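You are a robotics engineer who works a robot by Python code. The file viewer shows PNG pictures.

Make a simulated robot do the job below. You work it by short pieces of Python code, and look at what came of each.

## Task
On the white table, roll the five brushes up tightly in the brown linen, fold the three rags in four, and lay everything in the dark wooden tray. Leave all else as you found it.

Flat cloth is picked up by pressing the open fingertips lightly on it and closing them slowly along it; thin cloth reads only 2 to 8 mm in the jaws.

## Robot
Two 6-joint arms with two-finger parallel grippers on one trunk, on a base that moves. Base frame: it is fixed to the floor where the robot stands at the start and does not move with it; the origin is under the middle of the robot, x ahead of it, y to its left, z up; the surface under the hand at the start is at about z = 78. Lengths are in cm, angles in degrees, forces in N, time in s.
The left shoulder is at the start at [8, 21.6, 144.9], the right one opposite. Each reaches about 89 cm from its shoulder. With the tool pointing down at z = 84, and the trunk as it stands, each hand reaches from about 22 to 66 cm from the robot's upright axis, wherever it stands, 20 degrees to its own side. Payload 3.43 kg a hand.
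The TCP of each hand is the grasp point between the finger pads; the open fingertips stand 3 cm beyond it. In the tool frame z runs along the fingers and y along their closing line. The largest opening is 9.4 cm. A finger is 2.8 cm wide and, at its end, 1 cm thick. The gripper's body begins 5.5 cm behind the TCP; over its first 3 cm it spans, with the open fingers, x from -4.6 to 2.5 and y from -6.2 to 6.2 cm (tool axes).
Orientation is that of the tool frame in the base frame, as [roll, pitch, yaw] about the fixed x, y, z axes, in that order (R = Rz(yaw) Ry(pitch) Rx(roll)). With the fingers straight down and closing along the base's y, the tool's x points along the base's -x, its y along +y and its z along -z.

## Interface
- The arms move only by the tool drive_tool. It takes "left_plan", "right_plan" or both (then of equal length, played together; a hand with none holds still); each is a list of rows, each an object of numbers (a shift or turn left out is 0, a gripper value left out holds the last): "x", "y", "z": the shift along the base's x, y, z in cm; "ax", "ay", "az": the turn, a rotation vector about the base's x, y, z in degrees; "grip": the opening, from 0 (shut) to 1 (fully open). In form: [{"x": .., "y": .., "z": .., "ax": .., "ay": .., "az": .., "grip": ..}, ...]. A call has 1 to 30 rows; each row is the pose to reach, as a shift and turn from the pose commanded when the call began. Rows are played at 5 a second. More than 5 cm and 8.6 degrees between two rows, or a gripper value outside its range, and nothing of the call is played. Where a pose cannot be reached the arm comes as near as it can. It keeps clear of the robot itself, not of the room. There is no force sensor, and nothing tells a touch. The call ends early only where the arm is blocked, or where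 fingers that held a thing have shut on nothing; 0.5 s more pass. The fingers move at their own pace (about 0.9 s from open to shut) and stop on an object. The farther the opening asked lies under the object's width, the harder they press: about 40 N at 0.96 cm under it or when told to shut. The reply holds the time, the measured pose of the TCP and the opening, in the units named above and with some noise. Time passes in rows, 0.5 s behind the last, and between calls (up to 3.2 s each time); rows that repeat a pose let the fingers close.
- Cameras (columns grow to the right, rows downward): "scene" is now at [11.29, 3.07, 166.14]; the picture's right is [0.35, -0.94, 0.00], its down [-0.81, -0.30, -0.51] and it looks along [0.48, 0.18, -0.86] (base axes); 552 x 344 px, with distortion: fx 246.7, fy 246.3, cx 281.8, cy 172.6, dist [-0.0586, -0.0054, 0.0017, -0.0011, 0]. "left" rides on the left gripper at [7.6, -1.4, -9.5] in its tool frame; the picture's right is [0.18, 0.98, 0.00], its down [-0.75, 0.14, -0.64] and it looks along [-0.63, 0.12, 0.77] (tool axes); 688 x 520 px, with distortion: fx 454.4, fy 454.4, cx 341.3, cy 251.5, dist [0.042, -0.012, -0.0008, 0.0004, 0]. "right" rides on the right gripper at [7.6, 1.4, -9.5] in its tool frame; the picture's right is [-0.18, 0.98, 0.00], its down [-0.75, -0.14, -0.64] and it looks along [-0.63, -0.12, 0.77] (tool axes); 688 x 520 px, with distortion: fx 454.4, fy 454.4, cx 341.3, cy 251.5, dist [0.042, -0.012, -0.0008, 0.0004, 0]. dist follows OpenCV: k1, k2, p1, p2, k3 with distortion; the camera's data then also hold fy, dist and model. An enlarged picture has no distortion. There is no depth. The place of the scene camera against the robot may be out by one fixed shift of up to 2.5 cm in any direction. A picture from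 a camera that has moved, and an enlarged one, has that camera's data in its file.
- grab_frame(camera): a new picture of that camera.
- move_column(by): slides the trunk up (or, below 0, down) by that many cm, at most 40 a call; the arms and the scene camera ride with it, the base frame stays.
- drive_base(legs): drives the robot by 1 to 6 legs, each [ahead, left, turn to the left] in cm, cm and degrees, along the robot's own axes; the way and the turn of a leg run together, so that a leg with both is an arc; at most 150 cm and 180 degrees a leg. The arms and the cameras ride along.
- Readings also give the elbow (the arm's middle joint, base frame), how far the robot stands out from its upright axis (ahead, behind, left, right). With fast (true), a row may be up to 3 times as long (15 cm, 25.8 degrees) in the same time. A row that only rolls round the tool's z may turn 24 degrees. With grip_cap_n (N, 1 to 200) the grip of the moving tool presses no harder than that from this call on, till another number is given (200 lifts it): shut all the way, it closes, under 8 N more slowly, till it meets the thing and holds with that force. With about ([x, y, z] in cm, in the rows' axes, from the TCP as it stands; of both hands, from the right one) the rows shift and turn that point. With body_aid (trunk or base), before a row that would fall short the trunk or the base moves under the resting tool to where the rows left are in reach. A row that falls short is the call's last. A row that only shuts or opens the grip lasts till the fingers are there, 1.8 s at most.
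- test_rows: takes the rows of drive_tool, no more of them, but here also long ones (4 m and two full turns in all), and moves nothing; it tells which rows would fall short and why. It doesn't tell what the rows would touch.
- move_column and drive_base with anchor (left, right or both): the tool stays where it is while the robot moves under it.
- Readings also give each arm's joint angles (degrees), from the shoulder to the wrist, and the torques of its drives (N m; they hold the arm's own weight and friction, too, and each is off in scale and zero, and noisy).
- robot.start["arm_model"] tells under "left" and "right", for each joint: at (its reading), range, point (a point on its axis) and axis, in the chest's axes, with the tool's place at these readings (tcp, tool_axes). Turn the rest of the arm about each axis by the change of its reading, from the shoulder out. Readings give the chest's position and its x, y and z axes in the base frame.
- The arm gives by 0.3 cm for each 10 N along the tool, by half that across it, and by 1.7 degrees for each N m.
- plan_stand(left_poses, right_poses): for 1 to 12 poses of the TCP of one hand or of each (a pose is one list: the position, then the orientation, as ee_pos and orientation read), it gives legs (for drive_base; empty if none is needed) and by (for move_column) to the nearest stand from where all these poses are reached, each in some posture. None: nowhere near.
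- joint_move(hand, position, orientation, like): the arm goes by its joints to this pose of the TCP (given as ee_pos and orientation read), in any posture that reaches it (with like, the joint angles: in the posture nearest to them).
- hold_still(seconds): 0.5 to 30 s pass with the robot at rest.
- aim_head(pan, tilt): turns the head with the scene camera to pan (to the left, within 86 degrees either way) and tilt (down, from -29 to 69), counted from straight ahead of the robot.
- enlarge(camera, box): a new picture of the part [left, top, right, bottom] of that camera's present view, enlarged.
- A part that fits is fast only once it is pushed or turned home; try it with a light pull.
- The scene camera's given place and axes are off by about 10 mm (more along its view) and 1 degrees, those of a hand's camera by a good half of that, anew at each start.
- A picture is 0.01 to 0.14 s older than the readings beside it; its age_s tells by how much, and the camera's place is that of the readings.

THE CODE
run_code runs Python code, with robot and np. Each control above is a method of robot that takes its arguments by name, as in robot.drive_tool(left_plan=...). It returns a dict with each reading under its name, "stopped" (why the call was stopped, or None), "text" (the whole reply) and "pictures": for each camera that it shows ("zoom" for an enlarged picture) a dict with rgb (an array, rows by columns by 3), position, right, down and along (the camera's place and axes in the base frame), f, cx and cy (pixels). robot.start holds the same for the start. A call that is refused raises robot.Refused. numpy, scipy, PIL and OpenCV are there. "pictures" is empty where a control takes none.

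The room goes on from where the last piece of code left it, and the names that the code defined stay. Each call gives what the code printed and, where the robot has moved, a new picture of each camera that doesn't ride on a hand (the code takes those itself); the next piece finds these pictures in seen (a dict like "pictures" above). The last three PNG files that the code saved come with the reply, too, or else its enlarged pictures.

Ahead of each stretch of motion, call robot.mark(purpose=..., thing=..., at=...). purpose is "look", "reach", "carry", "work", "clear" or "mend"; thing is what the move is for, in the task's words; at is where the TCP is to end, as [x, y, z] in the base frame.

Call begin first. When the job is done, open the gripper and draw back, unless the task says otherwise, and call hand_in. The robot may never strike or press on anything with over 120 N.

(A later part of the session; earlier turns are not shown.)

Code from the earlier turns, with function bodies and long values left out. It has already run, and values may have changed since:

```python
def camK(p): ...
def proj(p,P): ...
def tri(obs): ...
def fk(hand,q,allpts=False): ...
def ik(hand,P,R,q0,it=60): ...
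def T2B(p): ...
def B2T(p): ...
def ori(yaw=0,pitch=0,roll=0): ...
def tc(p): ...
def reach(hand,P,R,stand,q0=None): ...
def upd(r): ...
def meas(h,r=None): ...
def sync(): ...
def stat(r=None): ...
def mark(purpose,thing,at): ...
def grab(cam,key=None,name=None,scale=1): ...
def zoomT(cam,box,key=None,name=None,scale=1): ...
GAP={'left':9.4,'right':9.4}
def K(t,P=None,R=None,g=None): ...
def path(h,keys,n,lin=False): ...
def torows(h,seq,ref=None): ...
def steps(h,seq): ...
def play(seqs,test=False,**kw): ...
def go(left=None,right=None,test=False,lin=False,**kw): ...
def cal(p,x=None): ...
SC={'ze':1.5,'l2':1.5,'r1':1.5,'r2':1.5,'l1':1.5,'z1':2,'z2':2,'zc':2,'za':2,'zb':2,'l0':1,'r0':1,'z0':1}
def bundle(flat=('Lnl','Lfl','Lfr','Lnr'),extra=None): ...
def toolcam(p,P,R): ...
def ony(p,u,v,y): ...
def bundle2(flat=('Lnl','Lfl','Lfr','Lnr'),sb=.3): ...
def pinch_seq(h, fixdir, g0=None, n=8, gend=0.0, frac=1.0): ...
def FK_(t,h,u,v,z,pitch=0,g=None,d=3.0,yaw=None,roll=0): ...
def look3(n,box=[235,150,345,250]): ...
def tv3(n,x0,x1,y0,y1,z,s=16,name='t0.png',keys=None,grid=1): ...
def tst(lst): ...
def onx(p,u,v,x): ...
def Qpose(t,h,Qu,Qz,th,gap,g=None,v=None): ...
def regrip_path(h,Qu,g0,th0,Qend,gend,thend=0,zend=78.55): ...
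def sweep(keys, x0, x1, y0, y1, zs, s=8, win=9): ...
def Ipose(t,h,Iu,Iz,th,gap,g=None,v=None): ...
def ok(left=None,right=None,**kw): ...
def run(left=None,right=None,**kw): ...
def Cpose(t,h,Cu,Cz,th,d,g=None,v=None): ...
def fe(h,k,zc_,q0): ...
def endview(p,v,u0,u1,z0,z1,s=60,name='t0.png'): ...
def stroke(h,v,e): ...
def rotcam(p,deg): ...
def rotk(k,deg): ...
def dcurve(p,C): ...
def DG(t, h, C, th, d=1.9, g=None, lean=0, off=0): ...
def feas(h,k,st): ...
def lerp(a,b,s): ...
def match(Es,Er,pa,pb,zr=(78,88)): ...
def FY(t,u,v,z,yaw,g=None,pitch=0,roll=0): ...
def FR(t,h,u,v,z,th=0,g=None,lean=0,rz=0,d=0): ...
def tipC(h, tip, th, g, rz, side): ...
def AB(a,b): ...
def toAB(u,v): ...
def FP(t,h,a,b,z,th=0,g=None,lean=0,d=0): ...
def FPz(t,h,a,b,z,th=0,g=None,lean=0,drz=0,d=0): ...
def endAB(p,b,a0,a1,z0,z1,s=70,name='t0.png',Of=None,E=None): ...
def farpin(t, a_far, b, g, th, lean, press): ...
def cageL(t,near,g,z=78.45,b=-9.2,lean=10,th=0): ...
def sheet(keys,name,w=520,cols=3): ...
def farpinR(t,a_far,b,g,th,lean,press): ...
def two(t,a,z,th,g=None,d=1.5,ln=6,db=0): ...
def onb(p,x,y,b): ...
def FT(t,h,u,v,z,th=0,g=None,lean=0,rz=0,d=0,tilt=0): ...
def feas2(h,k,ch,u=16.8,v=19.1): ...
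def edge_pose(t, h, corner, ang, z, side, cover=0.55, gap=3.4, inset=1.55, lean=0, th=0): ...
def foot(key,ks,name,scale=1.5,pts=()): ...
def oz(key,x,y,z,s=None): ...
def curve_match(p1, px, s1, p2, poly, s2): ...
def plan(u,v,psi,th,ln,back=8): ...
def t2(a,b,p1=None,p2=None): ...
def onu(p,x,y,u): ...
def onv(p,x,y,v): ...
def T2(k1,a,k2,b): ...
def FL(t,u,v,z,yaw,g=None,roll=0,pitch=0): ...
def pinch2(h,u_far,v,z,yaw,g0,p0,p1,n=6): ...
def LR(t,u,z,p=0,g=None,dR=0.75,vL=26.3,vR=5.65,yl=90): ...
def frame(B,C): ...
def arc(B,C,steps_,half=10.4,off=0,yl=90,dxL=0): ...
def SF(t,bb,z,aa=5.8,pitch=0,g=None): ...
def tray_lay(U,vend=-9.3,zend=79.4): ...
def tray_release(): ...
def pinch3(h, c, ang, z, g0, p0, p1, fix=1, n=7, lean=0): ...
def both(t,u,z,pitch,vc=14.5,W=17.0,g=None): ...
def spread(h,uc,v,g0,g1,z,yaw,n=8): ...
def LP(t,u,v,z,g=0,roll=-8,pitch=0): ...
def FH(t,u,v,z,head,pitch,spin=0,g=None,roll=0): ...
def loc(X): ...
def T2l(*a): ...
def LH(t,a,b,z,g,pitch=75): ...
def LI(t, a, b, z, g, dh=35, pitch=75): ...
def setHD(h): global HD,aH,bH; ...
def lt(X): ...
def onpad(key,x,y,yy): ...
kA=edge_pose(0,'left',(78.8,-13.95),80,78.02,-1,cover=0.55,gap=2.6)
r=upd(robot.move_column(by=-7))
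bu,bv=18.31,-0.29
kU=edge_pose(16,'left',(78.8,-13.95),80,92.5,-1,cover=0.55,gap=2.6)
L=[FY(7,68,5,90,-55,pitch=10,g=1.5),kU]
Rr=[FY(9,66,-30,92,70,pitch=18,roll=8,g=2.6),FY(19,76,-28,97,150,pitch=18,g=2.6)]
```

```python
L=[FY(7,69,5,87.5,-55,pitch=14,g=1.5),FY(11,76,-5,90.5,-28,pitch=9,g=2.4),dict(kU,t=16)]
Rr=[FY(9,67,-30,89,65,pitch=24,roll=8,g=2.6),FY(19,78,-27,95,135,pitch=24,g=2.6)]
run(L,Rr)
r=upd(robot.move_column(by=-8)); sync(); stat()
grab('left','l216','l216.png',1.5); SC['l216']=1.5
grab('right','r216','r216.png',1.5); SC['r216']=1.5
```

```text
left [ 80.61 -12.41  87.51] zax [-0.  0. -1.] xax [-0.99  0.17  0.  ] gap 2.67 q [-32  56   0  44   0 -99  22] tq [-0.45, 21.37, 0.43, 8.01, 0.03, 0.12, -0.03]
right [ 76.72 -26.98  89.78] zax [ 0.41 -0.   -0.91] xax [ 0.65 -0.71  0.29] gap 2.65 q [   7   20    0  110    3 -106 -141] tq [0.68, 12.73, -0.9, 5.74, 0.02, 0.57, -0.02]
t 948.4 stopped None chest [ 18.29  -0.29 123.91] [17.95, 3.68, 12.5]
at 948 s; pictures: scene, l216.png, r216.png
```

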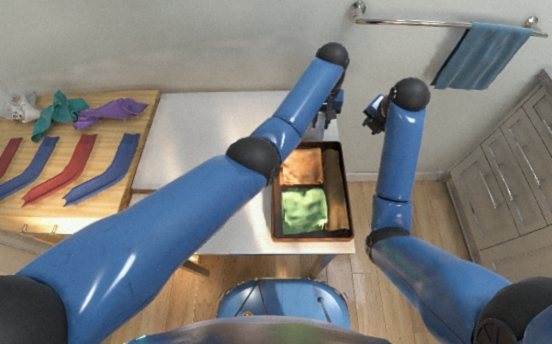

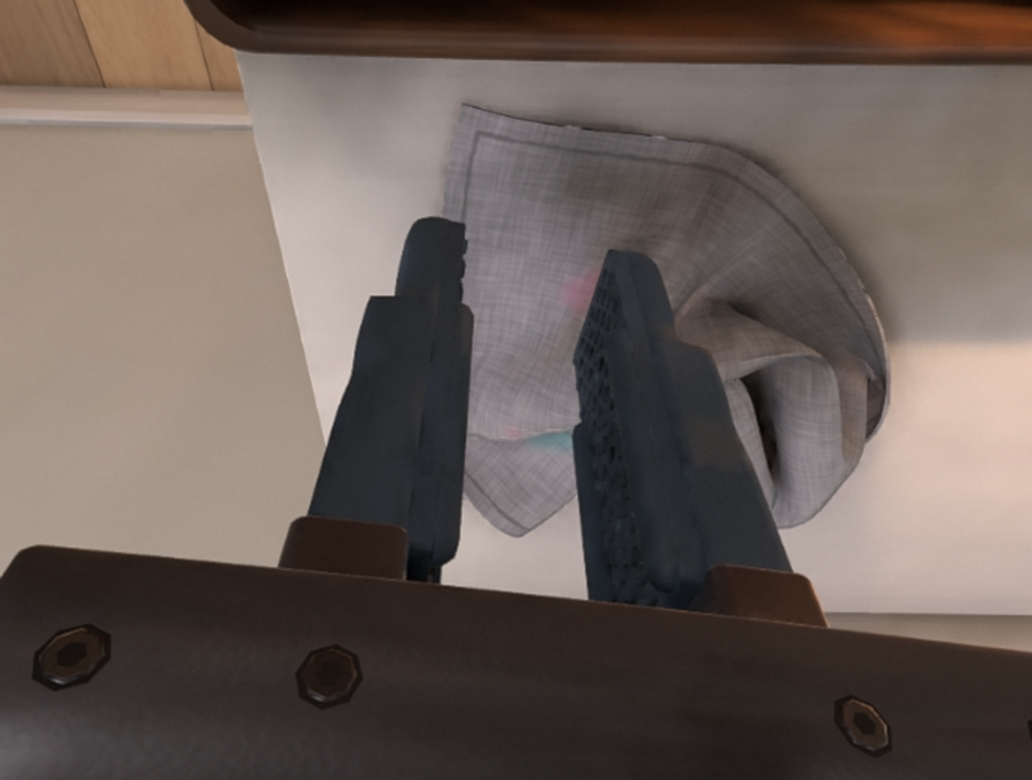

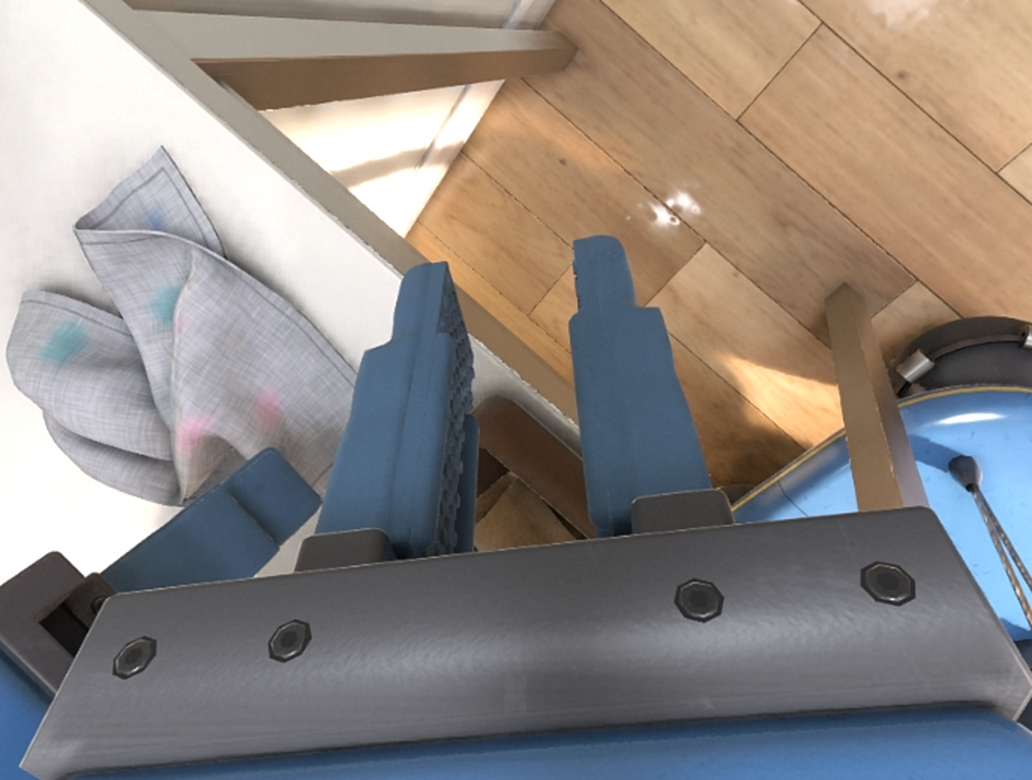

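```python
Ag=oz('l216',465,104,78.2); e=oz('l216',443,205,78.2); print(Ag,e,np.degrees(np.arctan2(*(e-Ag)[[1,0]])),oz('l216',600,130,78.2), oz('l216',500,58,81.5))
print('B',oz('r216',163,146,78.2))
kA=edge_pose(8,'left',Ag,79,78.02,-1,cover=0.55,gap=2.8,inset=1.6)
foot('l216',[kA],'f1.png'); print(feas2('left',kA,123.9,u=bu,v=bv))
```

```text
[ 78.98 -13.92  78.2 ] [ 81.79 -14.61  78.2 ] -13.891256555960778 [ 79.57 -10.36  78.2 ] [ 76.94 -13.    81.5 ]
B [ 93.41 -17.17  78.2 ]
(array([-32,  59,   0,  26,   0, -85,  21]), np.float64(0.01))
at 948 s; pictures: f1.png
```

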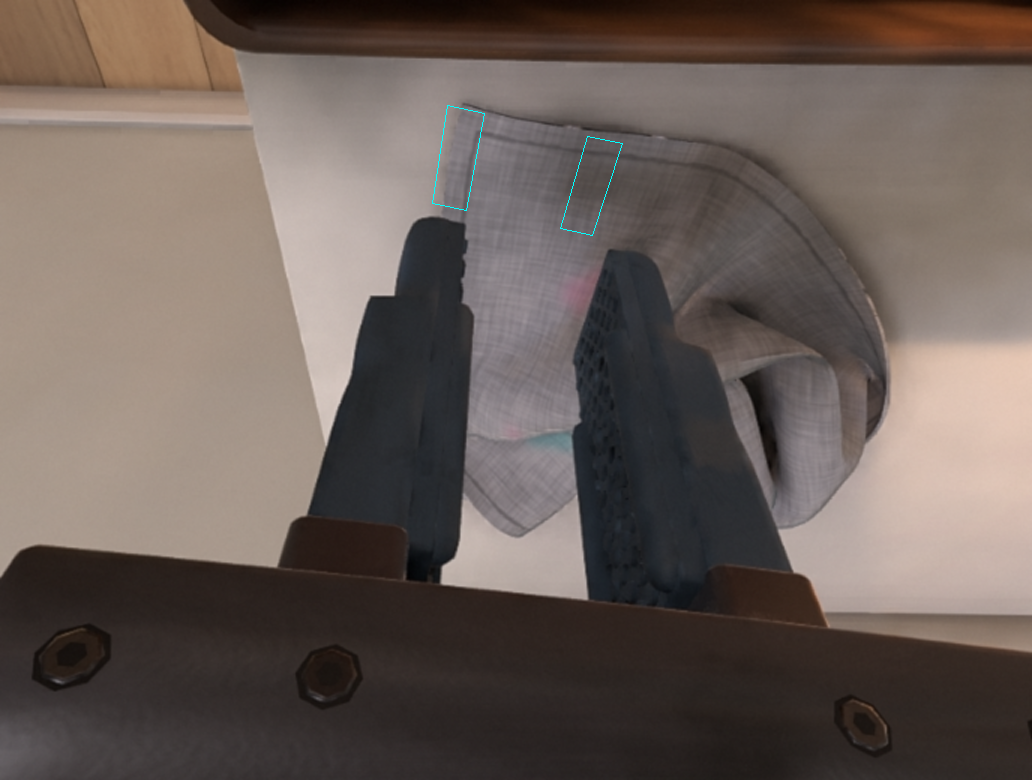

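```python
ang=77
kA=edge_pose(8,'left',Ag,ang,78.02,-1,cover=0.6,gap=2.8,inset=1.6)
km=edge_pose(4,'left',Ag,ang,79.6,-1,cover=0.6,gap=2.8,inset=1.6)
mark('reach','grey rag',kA['P'])
if run([km,kA],None):
    c=(kA['P']+3*kA['R'][:,2])[:2]
    play({'left':pinch3('left',c,ang,78.02,2.8,0,0)})
stat()
grab('left','l217','l217.png',1.5); SC['l217']=1.5
grab('right','r217','r217.png',1.5); SC['r217']=1.5
```

```text
left [ 81.26 -11.14  81.2 ] zax [ 0.   -0.01 -1.  ] xax [-0.97  0.23 -0.01] gap 0.24 q [-30  56   0  32   0 -87  17] tq [0.08, 18.74, 0.05, 6.89, -0.15, -0.09, -0.01]
right [ 76.69 -27.    89.72] zax [ 0.41 -0.   -0.91] xax [ 0.65 -0.71  0.29] gap 2.65 q [   7   20    0  110    3 -106 -141] tq [0.37, 13.2, -0.87, 5.73, 0.04, 0.44, 0.02]
t 952.5 stopped None chest [ 18.28  -0.31 123.91] [17.95, 3.68, 12.5]
at 953 s; pictures: scene, l217.png, r217.png
```

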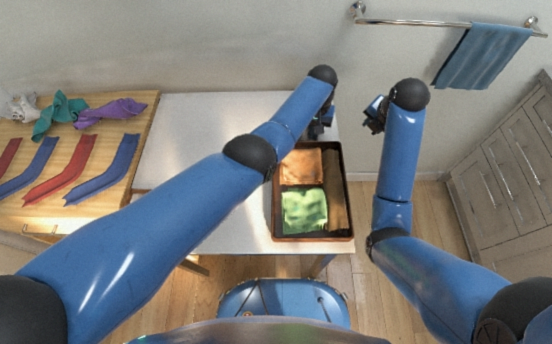

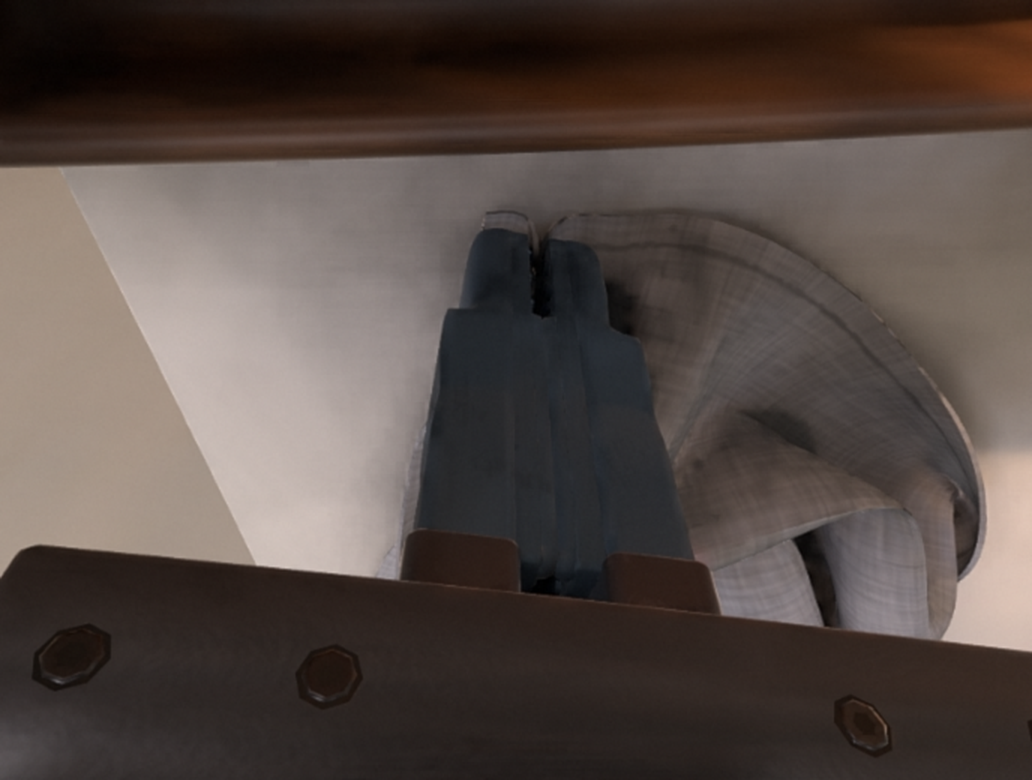

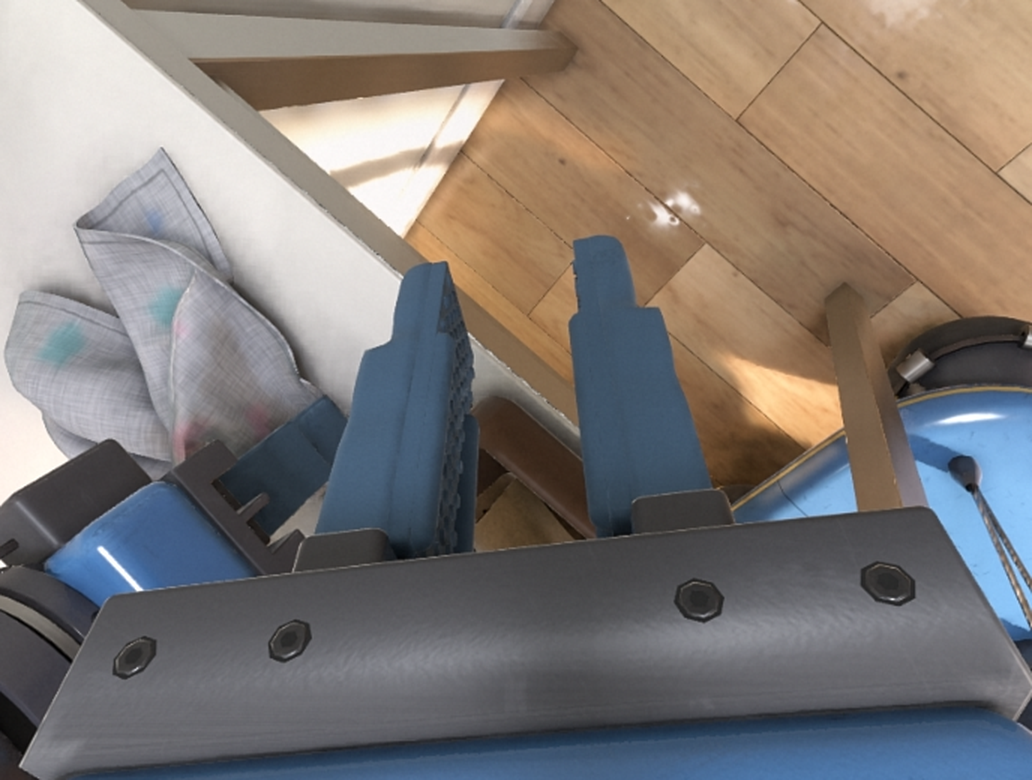

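```python
L=[FY(4,80.5,-10.8,83.5,-15,pitch=4),FY(9,75.5,-7.5,87.5,-24,pitch=16),FY(14,71,-3,89,-35,pitch=25)]
mark('work','grey rag',L[-1]['P'])
run(L,None); stat()
look3(218,[270,85,345,155])
```

```text
left [69.68 -2.92 91.67] zax [ 0.42  0.   -0.91] xax [-0.74  0.57 -0.34] gap 0.24 q [ -35   21    0  112  -15 -111   -8] tq [-0.02, 13.84, 0.33, 7.93, -0.09, 0.45, -0.07]
right [ 76.73 -26.99  89.71] zax [ 0.41 -0.   -0.91] xax [ 0.65 -0.71  0.29] gap 2.65 q [   7   20    0  110    3 -106 -141] tq [0.33, 12.99, -0.89, 5.71, 0.0, 0.49, 0.01]
t 955.8 stopped None chest [ 18.31  -0.29 123.91] [17.95, 3.68, 12.5]
at 956 s; pictures: scene, l218.png, r218.png, z218.png
```

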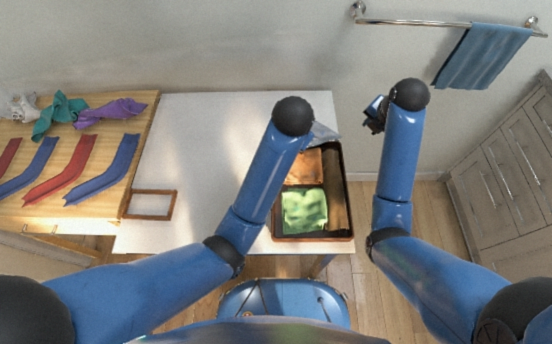

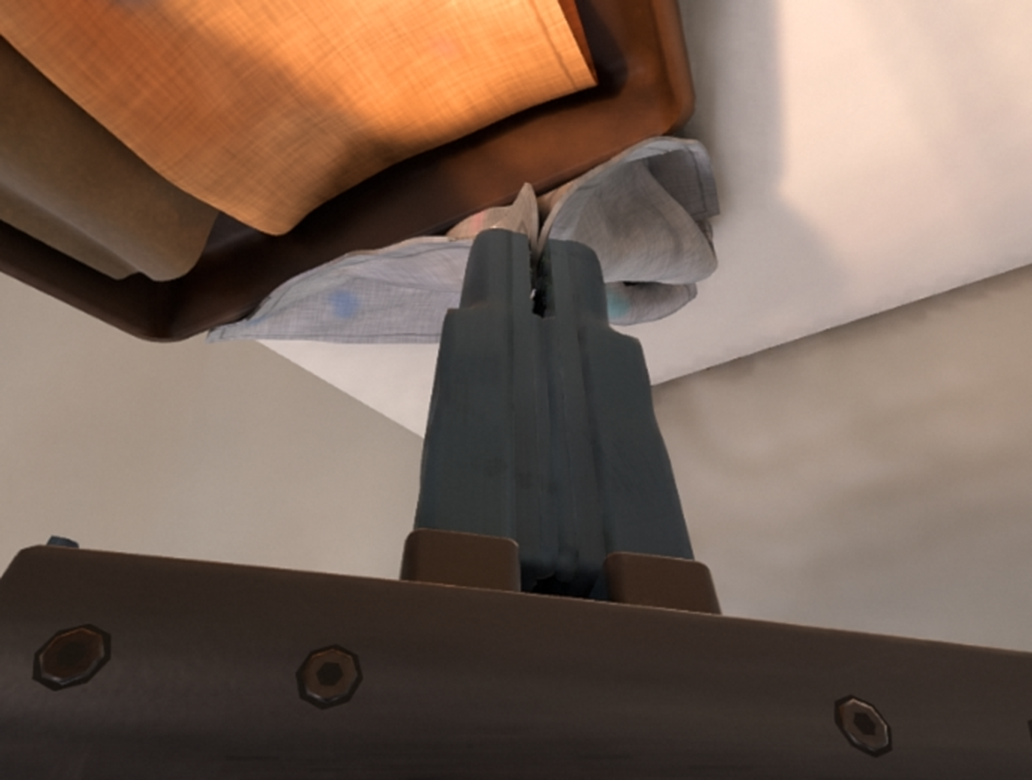

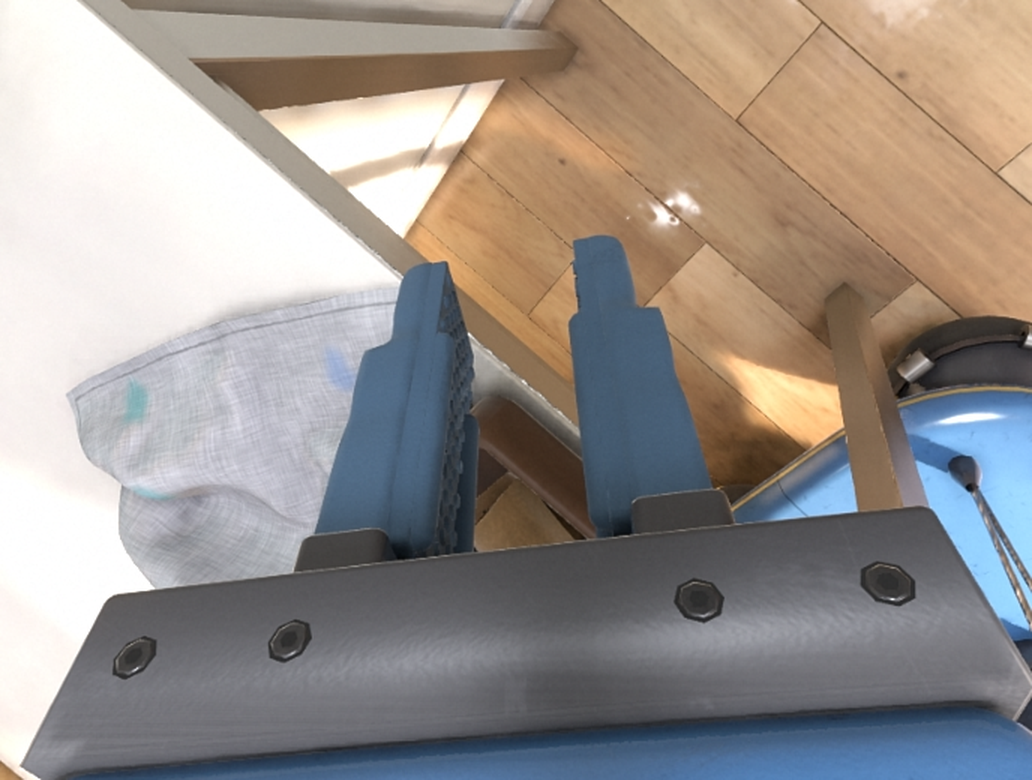

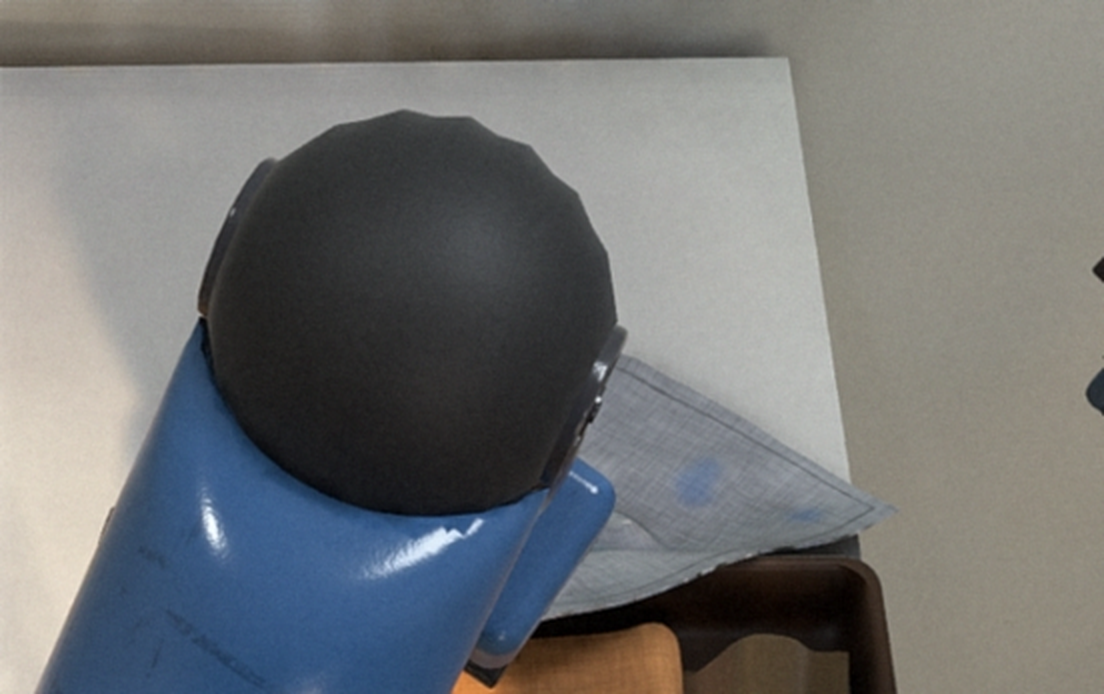

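```python
print('B',oz('z218',897,511,78.1),'C',oz('r218',68,395,78.4))
L=[FY(5,76,0,90,-58,pitch=20),FY(11,83,6,89.5,-85,pitch=14)]
mark('work','grey rag',L[-1]['P'])
run(L,None); stat()
look3(219,[270,85,345,155])
```

```text
B [ 81.12 -20.86  78.1 ] C [93.25 -1.19 78.4 ]
left [82.24  6.06 92.36] zax [ 0.24 -0.   -0.97] xax [-0.08  1.   -0.02] gap 0.16 q [ -17   37    0   87   -4 -111  -71] tq [-0.63, 17.27, 0.23, 8.3, -0.11, 0.26, 0.06]
right [ 76.73 -26.99  89.71] zax [ 0.41 -0.   -0.91] xax [ 0.65 -0.71  0.29] gap 2.65 q [   7   20    0  110    3 -106 -141] tq [0.4, 13.21, -0.89, 5.62, 0.02, 0.47, 0.01]
t 958.6 stopped None chest [ 18.31  -0.29 123.91] [17.95, 3.68, 12.5]
at 959 s; pictures: scene, l219.png, r219.png, z219.png
```

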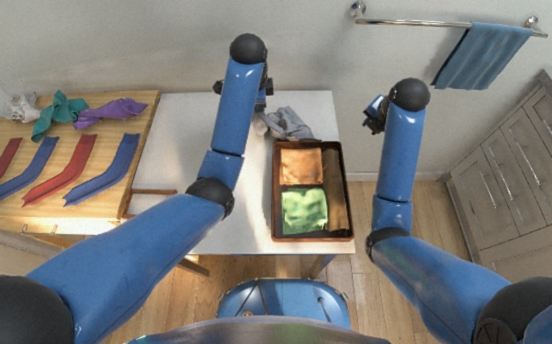

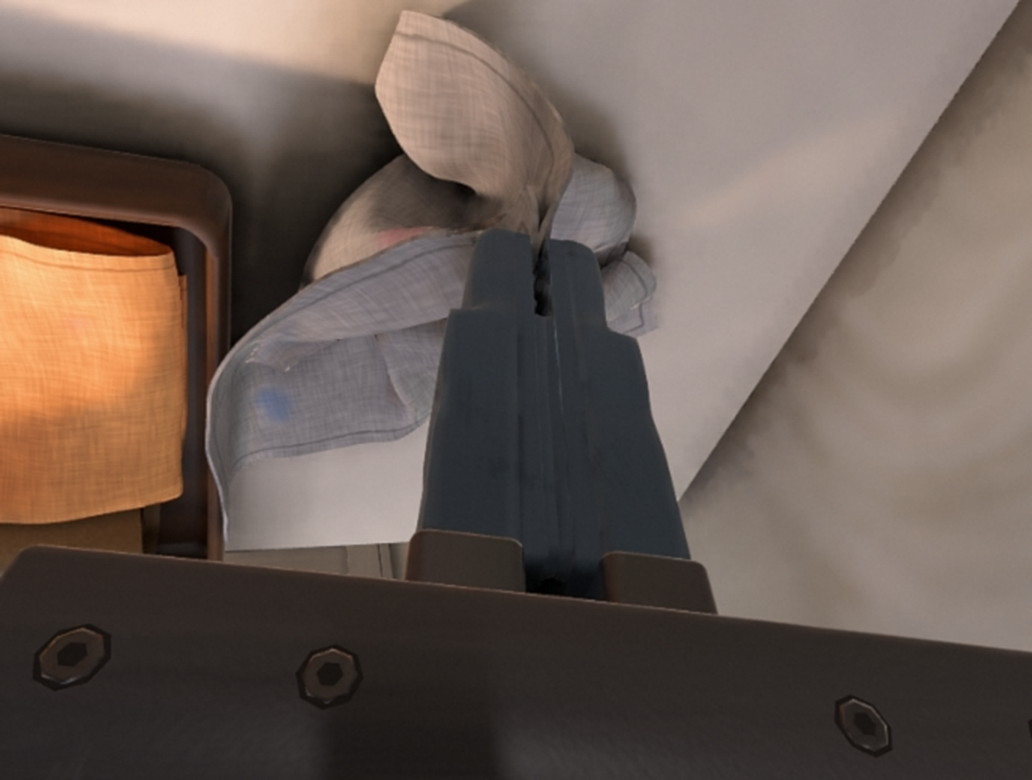

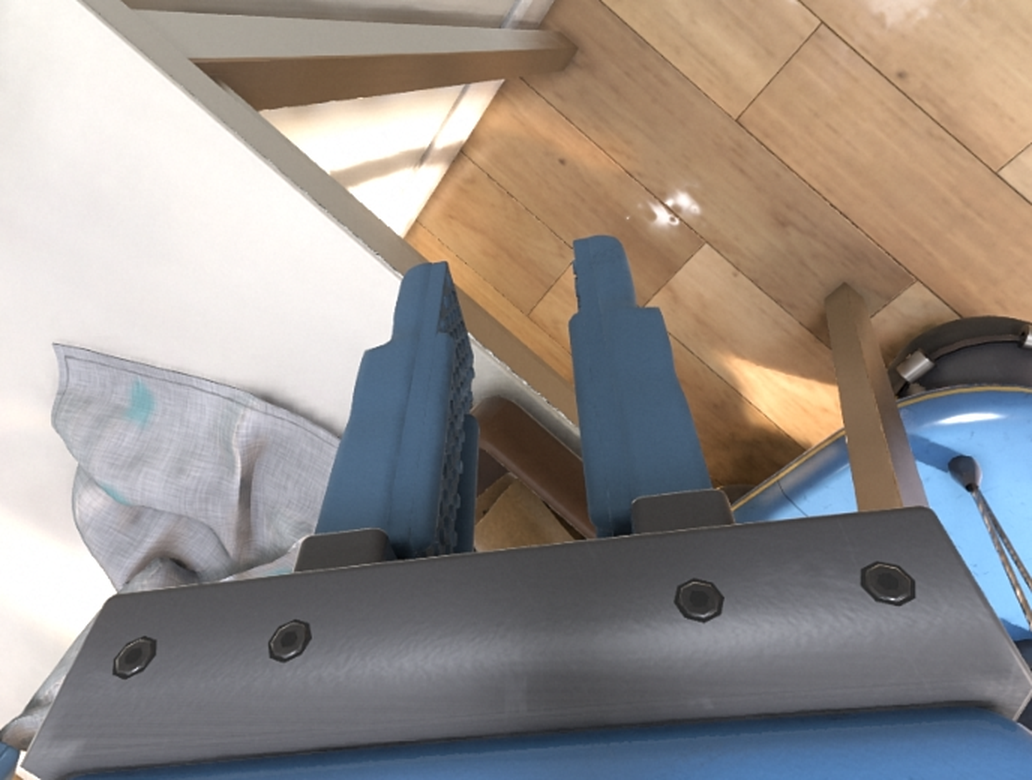

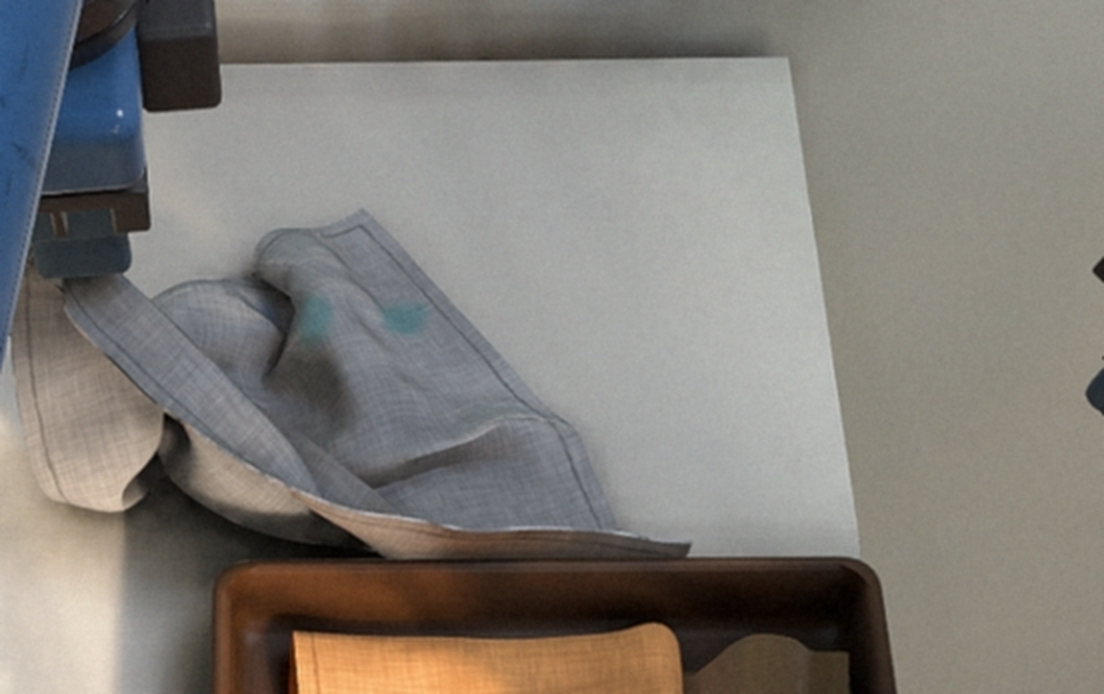

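```python
zoomT('left',[90,200,260,390],'lz219','lz219.png',1.5); SC['lz219']=1.5
zoomT('scene',[292,128,324,150],'y219','y219.png',2); SC['y219']=2
print('B',T2('z219',(690,543),'l219',(226,548)))
edge=[(690,543),(620,533),(540,528),(460,528),(400,515),(340,505),(300,490),(240,460),(170,412)]
for px in [(222,510),(210,460),(207,420),(215,375),(240,340),(290,300),(360,262)]:
    X,e,qq=curve_match(cal('l219'),px,1.5,cal('z219'),edge,2); print(px,X,e,qq.round())
```

```text
B (array([ 76.96, -12.97,  82.19]), [0.18, 0.18])
(222, 510) [ 76.92 -10.03  82.6 ] 0.01 [602. 532.]
(210, 460) [76.55 -6.26 83.31] 0.01 [485. 528.]
(207, 420) [76.53 -3.52 84.03] 0.0 [398. 515.]
(215, 375) [76.79 -1.12 84.55] 0.0 [322. 498.]
(240, 340) [77.43  0.65 85.02] 0.0 [265. 472.]
(290, 300) [78.67  1.36 84.  ] 0.0 [243. 462.]
(360, 262) [81.04  0.26 80.03] 0.0 [280. 480.]
at 959 s; pictures: lz219.png, y219.png
```

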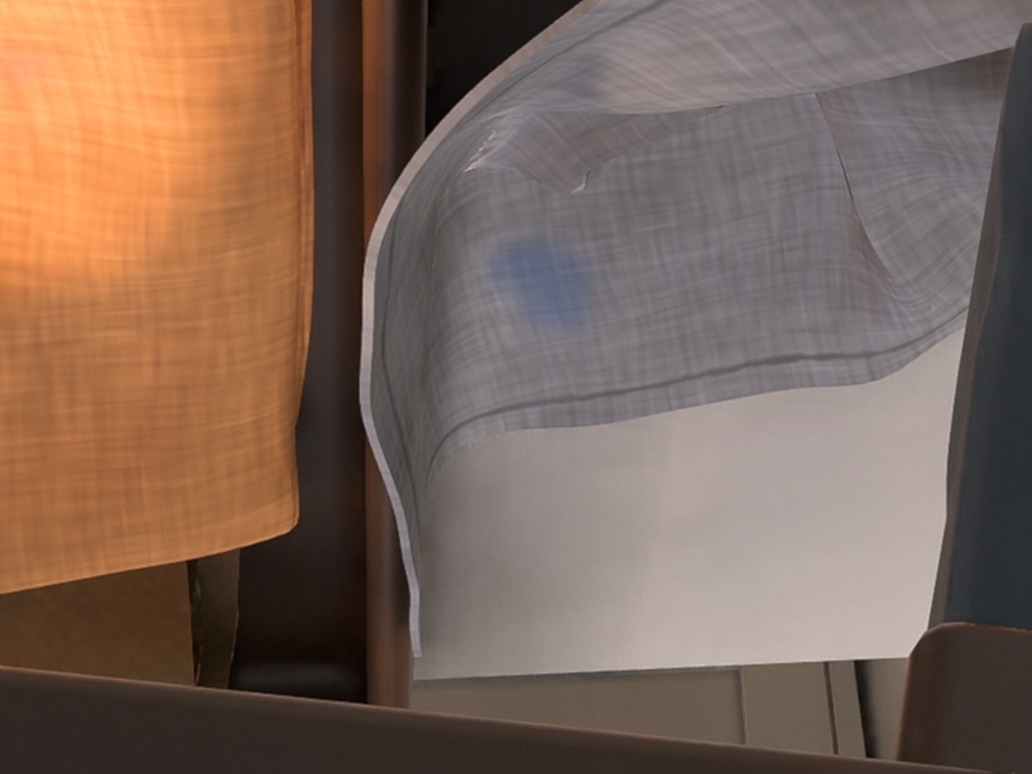

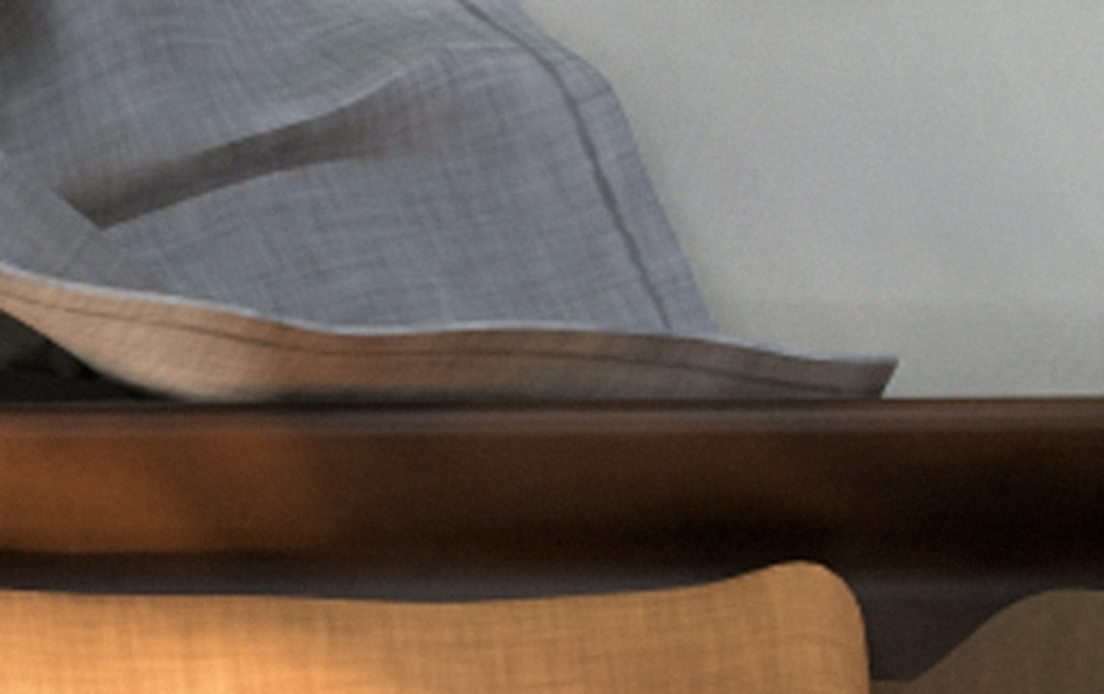

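```python
Rr=[FY(6,77.6,-18,86.5,108,pitch=11,g=2.4),FY(11,77.1,-11.2,84.4,90,pitch=1,g=2.2)]
print(feas2('right',Rr[-1],123.9,u=bu,v=bv),feas2('right',FY(0,77.1,-11.2,81.8,90),123.9,u=bu,v=bv))
mark('reach','grey rag',FY(0,77.1,-11.2,81.8,90)['P'])
run(None,Rr); stat()
zoomT('right',[220,20,460,260],'rz220','rz220.png',1.5); SC['rz220']=1.5
zoomT('left',[90,200,260,390],'lz220','lz220.png',1.5); SC['lz220']=1.5
```

```text
(array([ -12,   32,    0,   89,    0, -115,  -78]), np.float64(2.22)) (array([ -12,   31,    0,   85,    0, -115,  -78]), np.float64(0.51))
right hand would fall short: row 6, 7, 8, 9, 10, 11 (row 6: joint 5 at its end (1 is at the shoulder); short by 0.8 cm and 3.0 degrees; the last pose is in reach with the trunk moved by 5.0 cm; with body_aid the robot looks for a place from which the rows are in reach)
Traceback (most recent call last):
  File "code382", line 5, in <module>
    run(None,Rr); stat()
    ~~~^^^^^^^^^
  File "code58", line 17, in run
    if not ok(left,right,**kw): raise Exception('plan refused')
                                ^^^^^^^^^^^^^^^^^^^^^^^^^^^^^^^
Exception: plan refused
at 959 s; pictures: scene
```

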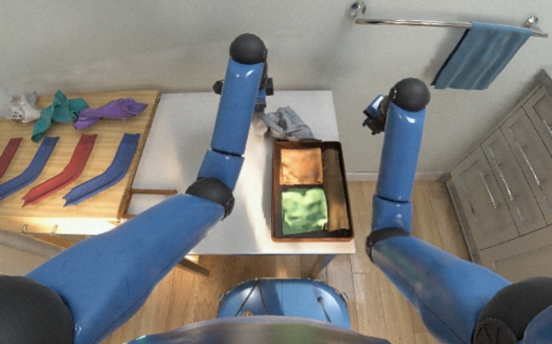

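```python
r=upd(robot.move_column(by=15,anchor='both')); print(r['stopped']); sync(); stat()
run(None,Rr); stat()
zoomT('right',[220,20,460,260],'rz220','rz220.png',1.5); SC['rz220']=1.5
zoomT('left',[90,200,260,390],'lz220','lz220.png',1.5); SC['lz220']=1.5
```

```text
None
left [82.25  6.02 92.25] zax [ 0.24 -0.   -0.97] xax [-0.08  1.   -0.02] gap 0.16 q [-17  30   0  71  -4 -88 -69] tq [-0.3, 16.57, 0.26, 9.05, -0.1, 0.32, -0.06]
right [ 76.72 -27.01  89.62] zax [ 0.41 -0.   -0.91] xax [ 0.65 -0.71  0.29] gap 2.65 q [   7   11    0   93    3  -80 -142] tq [0.32, 11.41, -0.8, 6.85, 0.05, 0.39, 0.03]
t 961.5 stopped None chest [ 18.31  -0.29 138.95] [17.95, 3.68, 12.5]
left [82.29  6.02 92.3 ] zax [ 0.24 -0.   -0.97] xax [-0.08  1.   -0.02] gap 0.16 q [-17  30   0  71  -4 -88 -69] tq [-0.6, 16.71, 0.2, 8.58, -0.07, 0.37, -0.06]
right [ 77.06 -11.15  87.49] zax [ 0.02 -0.   -1.  ] xax [ 0. -1.  0.] gap 2.35 q [-12  26   0  70   0 -95 -78] tq [0.86, 16.04, -0.88, 6.05, 0.01, 0.04, -0.02]
t 964.1 stopped None chest [ 18.35  -0.28 138.94] [17.95, 3.68, 12.5]
at 964 s; pictures: scene, rz220.png, lz220.png
```

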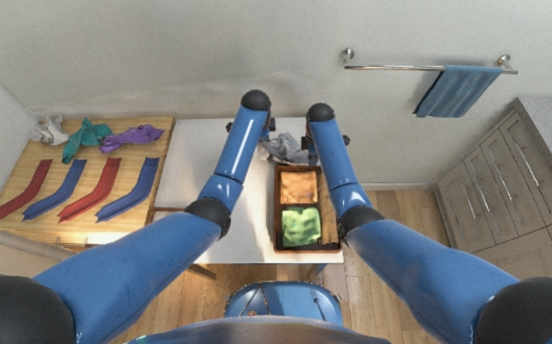

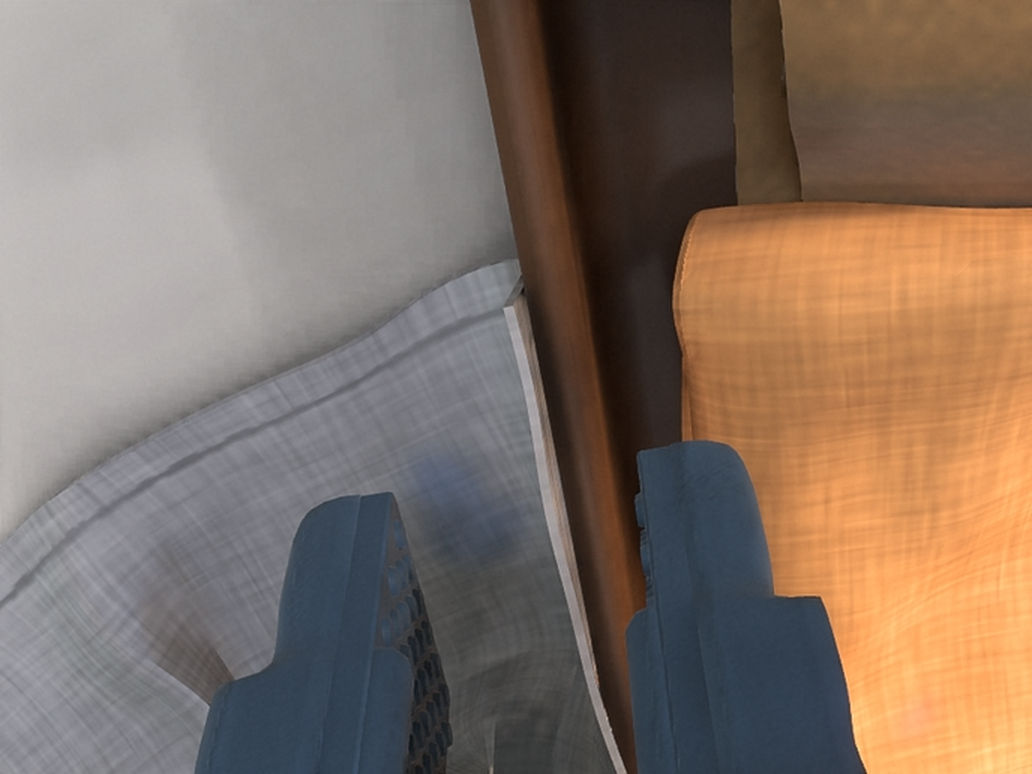

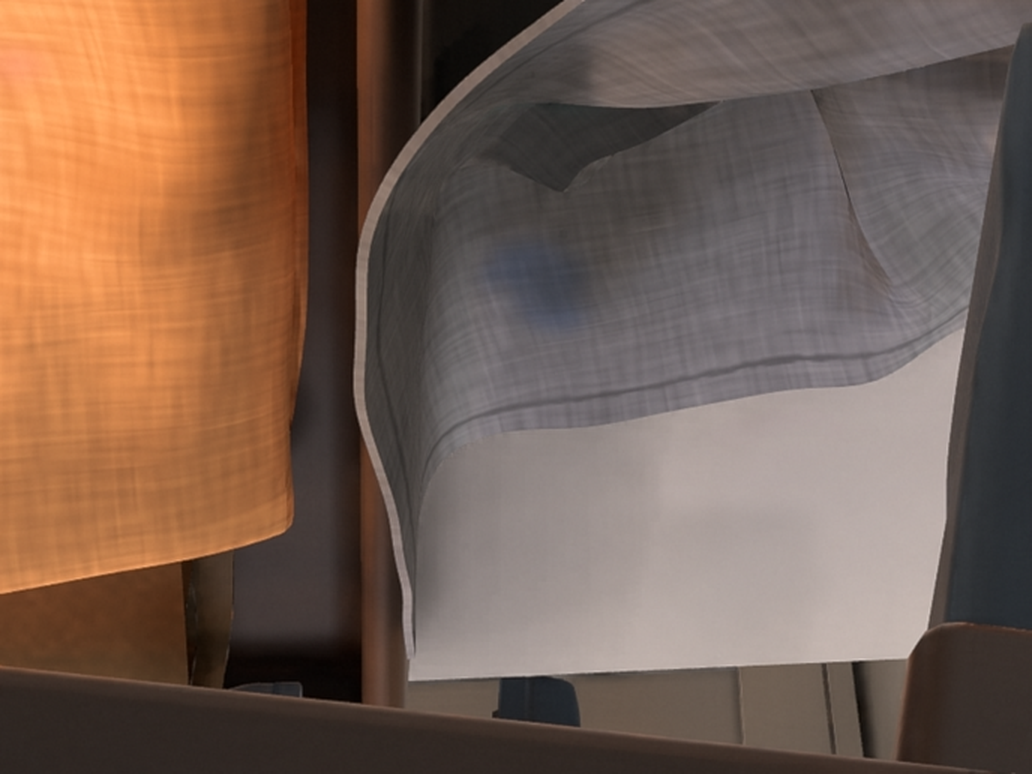

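```python
print('B',T2('rz220',(508,308),'lz220',(411,657)),T2('rz220',(508,308),'y219',(897,360)))
e=[(897,360),(800,356),(700,338),(600,328),(500,327),(340,330)]
for px in [(530,400),(550,510),(575,620),(600,720)]: print(curve_match(cal('rz220'),px,1.5,cal('y219'),e,2)[:2])
rim=[(0,400),(500,400),(1100,398)]
for px in [(472,5),(495,140),(517,255)]: print('rim',curve_match(cal('rz220'),px,1.5,cal('y219'),rim,2)[:2])
```

```text
B (array([ 77.09, -13.13,  81.95]), [0.04, 0.04]) (array([ 77.14, -13.04,  81.74]), [0.01, 0.01])
(array([ 77.08, -11.96,  81.89]), np.float64(0.0))
(array([ 77.07, -10.68,  82.24]), np.float64(0.01))
(array([76.98, -9.32, 82.63]), np.float64(0.0))
(array([76.88, -7.86, 82.83]), np.float64(0.0))
rim (array([ 77.07, -15.88,  80.88]), np.float64(0.11))
rim (array([ 77.04, -14.6 ,  81.  ]), np.float64(0.03))
rim (array([ 77.  , -13.36,  81.09]), np.float64(0.0))
at 964 s; pictures: none, as the robot has not moved
```

```python
Rr=[FY(3,77.3,-10.9,83.0,90,pitch=-8,g=2.2),FY(6,77.28,-10.9,81.42,90,pitch=-12,g=2.2),FY(11,77.28,-10.9,81.42,90,pitch=-12,g=0),FY(12,77.28,-10.9,81.425,90,pitch=-12,g=0)]
GAP['right']=2.3
run(None,Rr,grip_cap_n=200); stat()
zoomT('right',[220,20,460,260],'rz221','rz221.png',1.5); SC['rz221']=1.5
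zoomT('left',[90,200,260,390],'lz221','lz221.png',1.5); SC['lz221']=1.5
```

```text
left [82.29  6.02 92.31] zax [ 0.24 -0.   -0.97] xax [-0.08  1.   -0.02] gap 0.16 q [-17  30   0  71  -4 -88 -69] tq [-0.45, 16.77, 0.23, 8.71, -0.08, 0.39, -0.08]
right [ 78.01 -10.9   84.46] zax [-0.21 -0.   -0.98] xax [ 0. -1.  0.] gap 0.19 q [-11  41   0  39   2 -92 -79] tq [0.28, 17.87, -0.82, 5.69, 0.03, -0.38, 0.07]
t 968.9 stopped None chest [ 18.34  -0.29 138.94] [17.95, 3.68, 12.5]
at 969 s; pictures: scene, rz221.png, lz221.png
```

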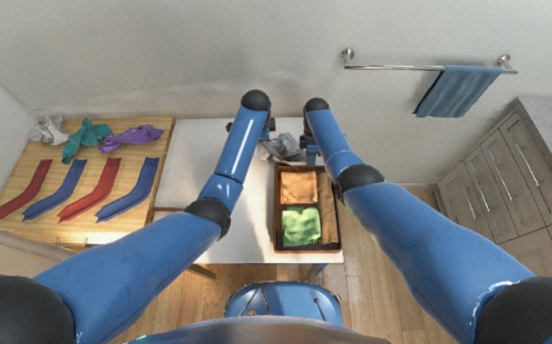

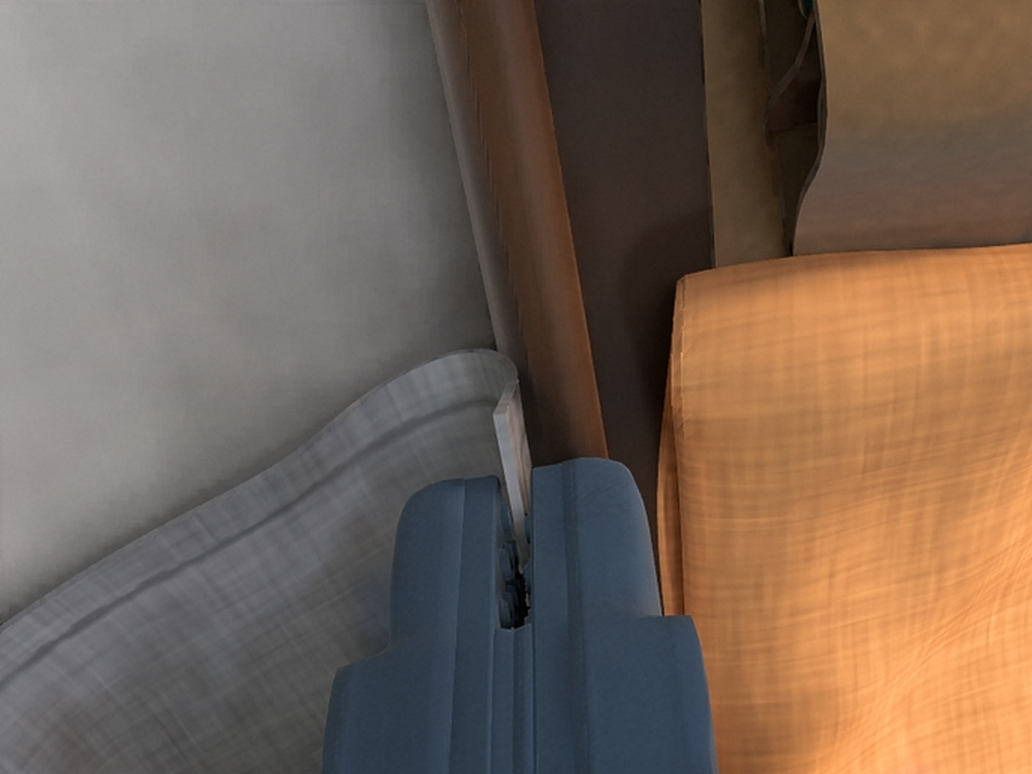

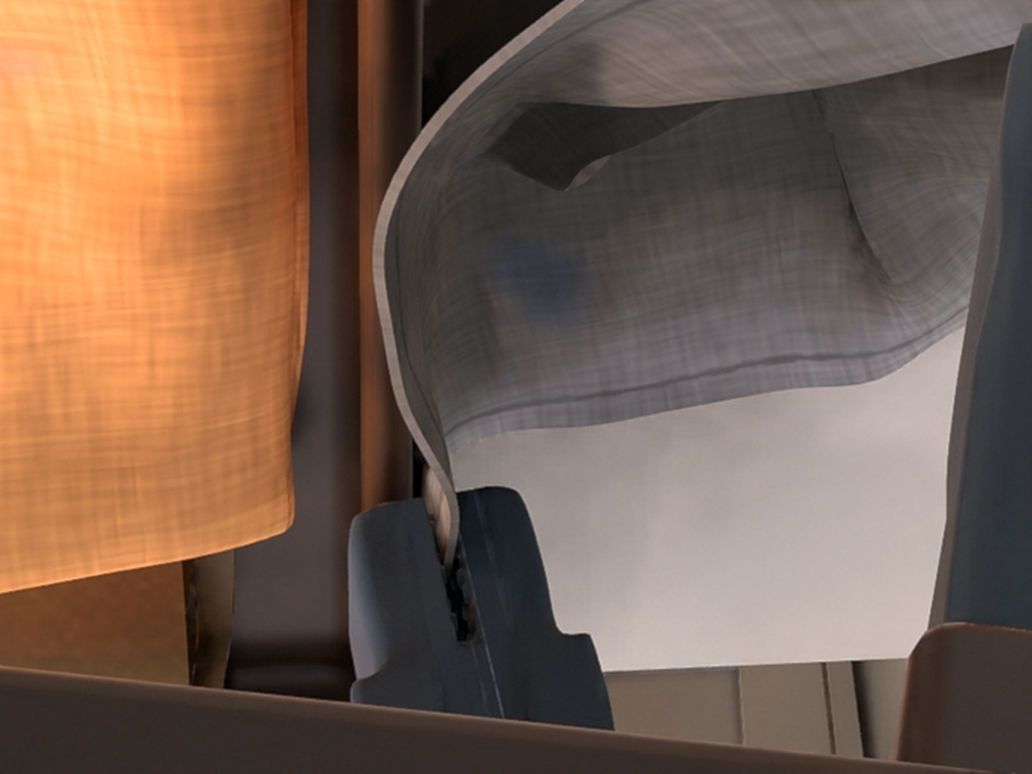

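```python
L=[FY(5,82,10,93,-88,pitch=14),FY(10,81,17,97.5,-90,pitch=17),FY(15,77,25,100.3,-90,pitch=22),FY(23,61,27.2,100.6,-90,pitch=38)]
Rr=[FY(5,79,-8,88,90,pitch=-2),FY(10,79.5,-2.3,97.5,90,pitch=12),FY(15,77,5.5,102.5,90,pitch=21),FY(23,61,7.6,103,90,pitch=36)]
mark('work','grey rag',Rr[-1]['P'])
run(L,Rr); stat()
look3(222,[180,135,300,230])
```

```text
left [ 59.15  27.21 103.13] zax [ 0.61 -0.   -0.79] xax [-0.  1. -0.] gap 0.16 q [  16  -16    0  143   10  -90 -103] tq [-0.69, 3.76, 0.14, 8.14, 0.09, 1.05, 0.0]
right [ 59.26   7.64 105.49] zax [ 0.59  0.01 -0.81] xax [ 0.   -1.   -0.01] gap 0.19 q [ -54   10    0  122  -30 -106  -50] tq [0.93, 10.65, -0.85, 5.39, -0.39, 0.53, -0.03]
t 974.0 stopped None chest [ 18.31  -0.27 138.94] [17.95, 3.68, 12.5]
at 976 s; pictures: scene, l222.png, r222.png, z222.png
```

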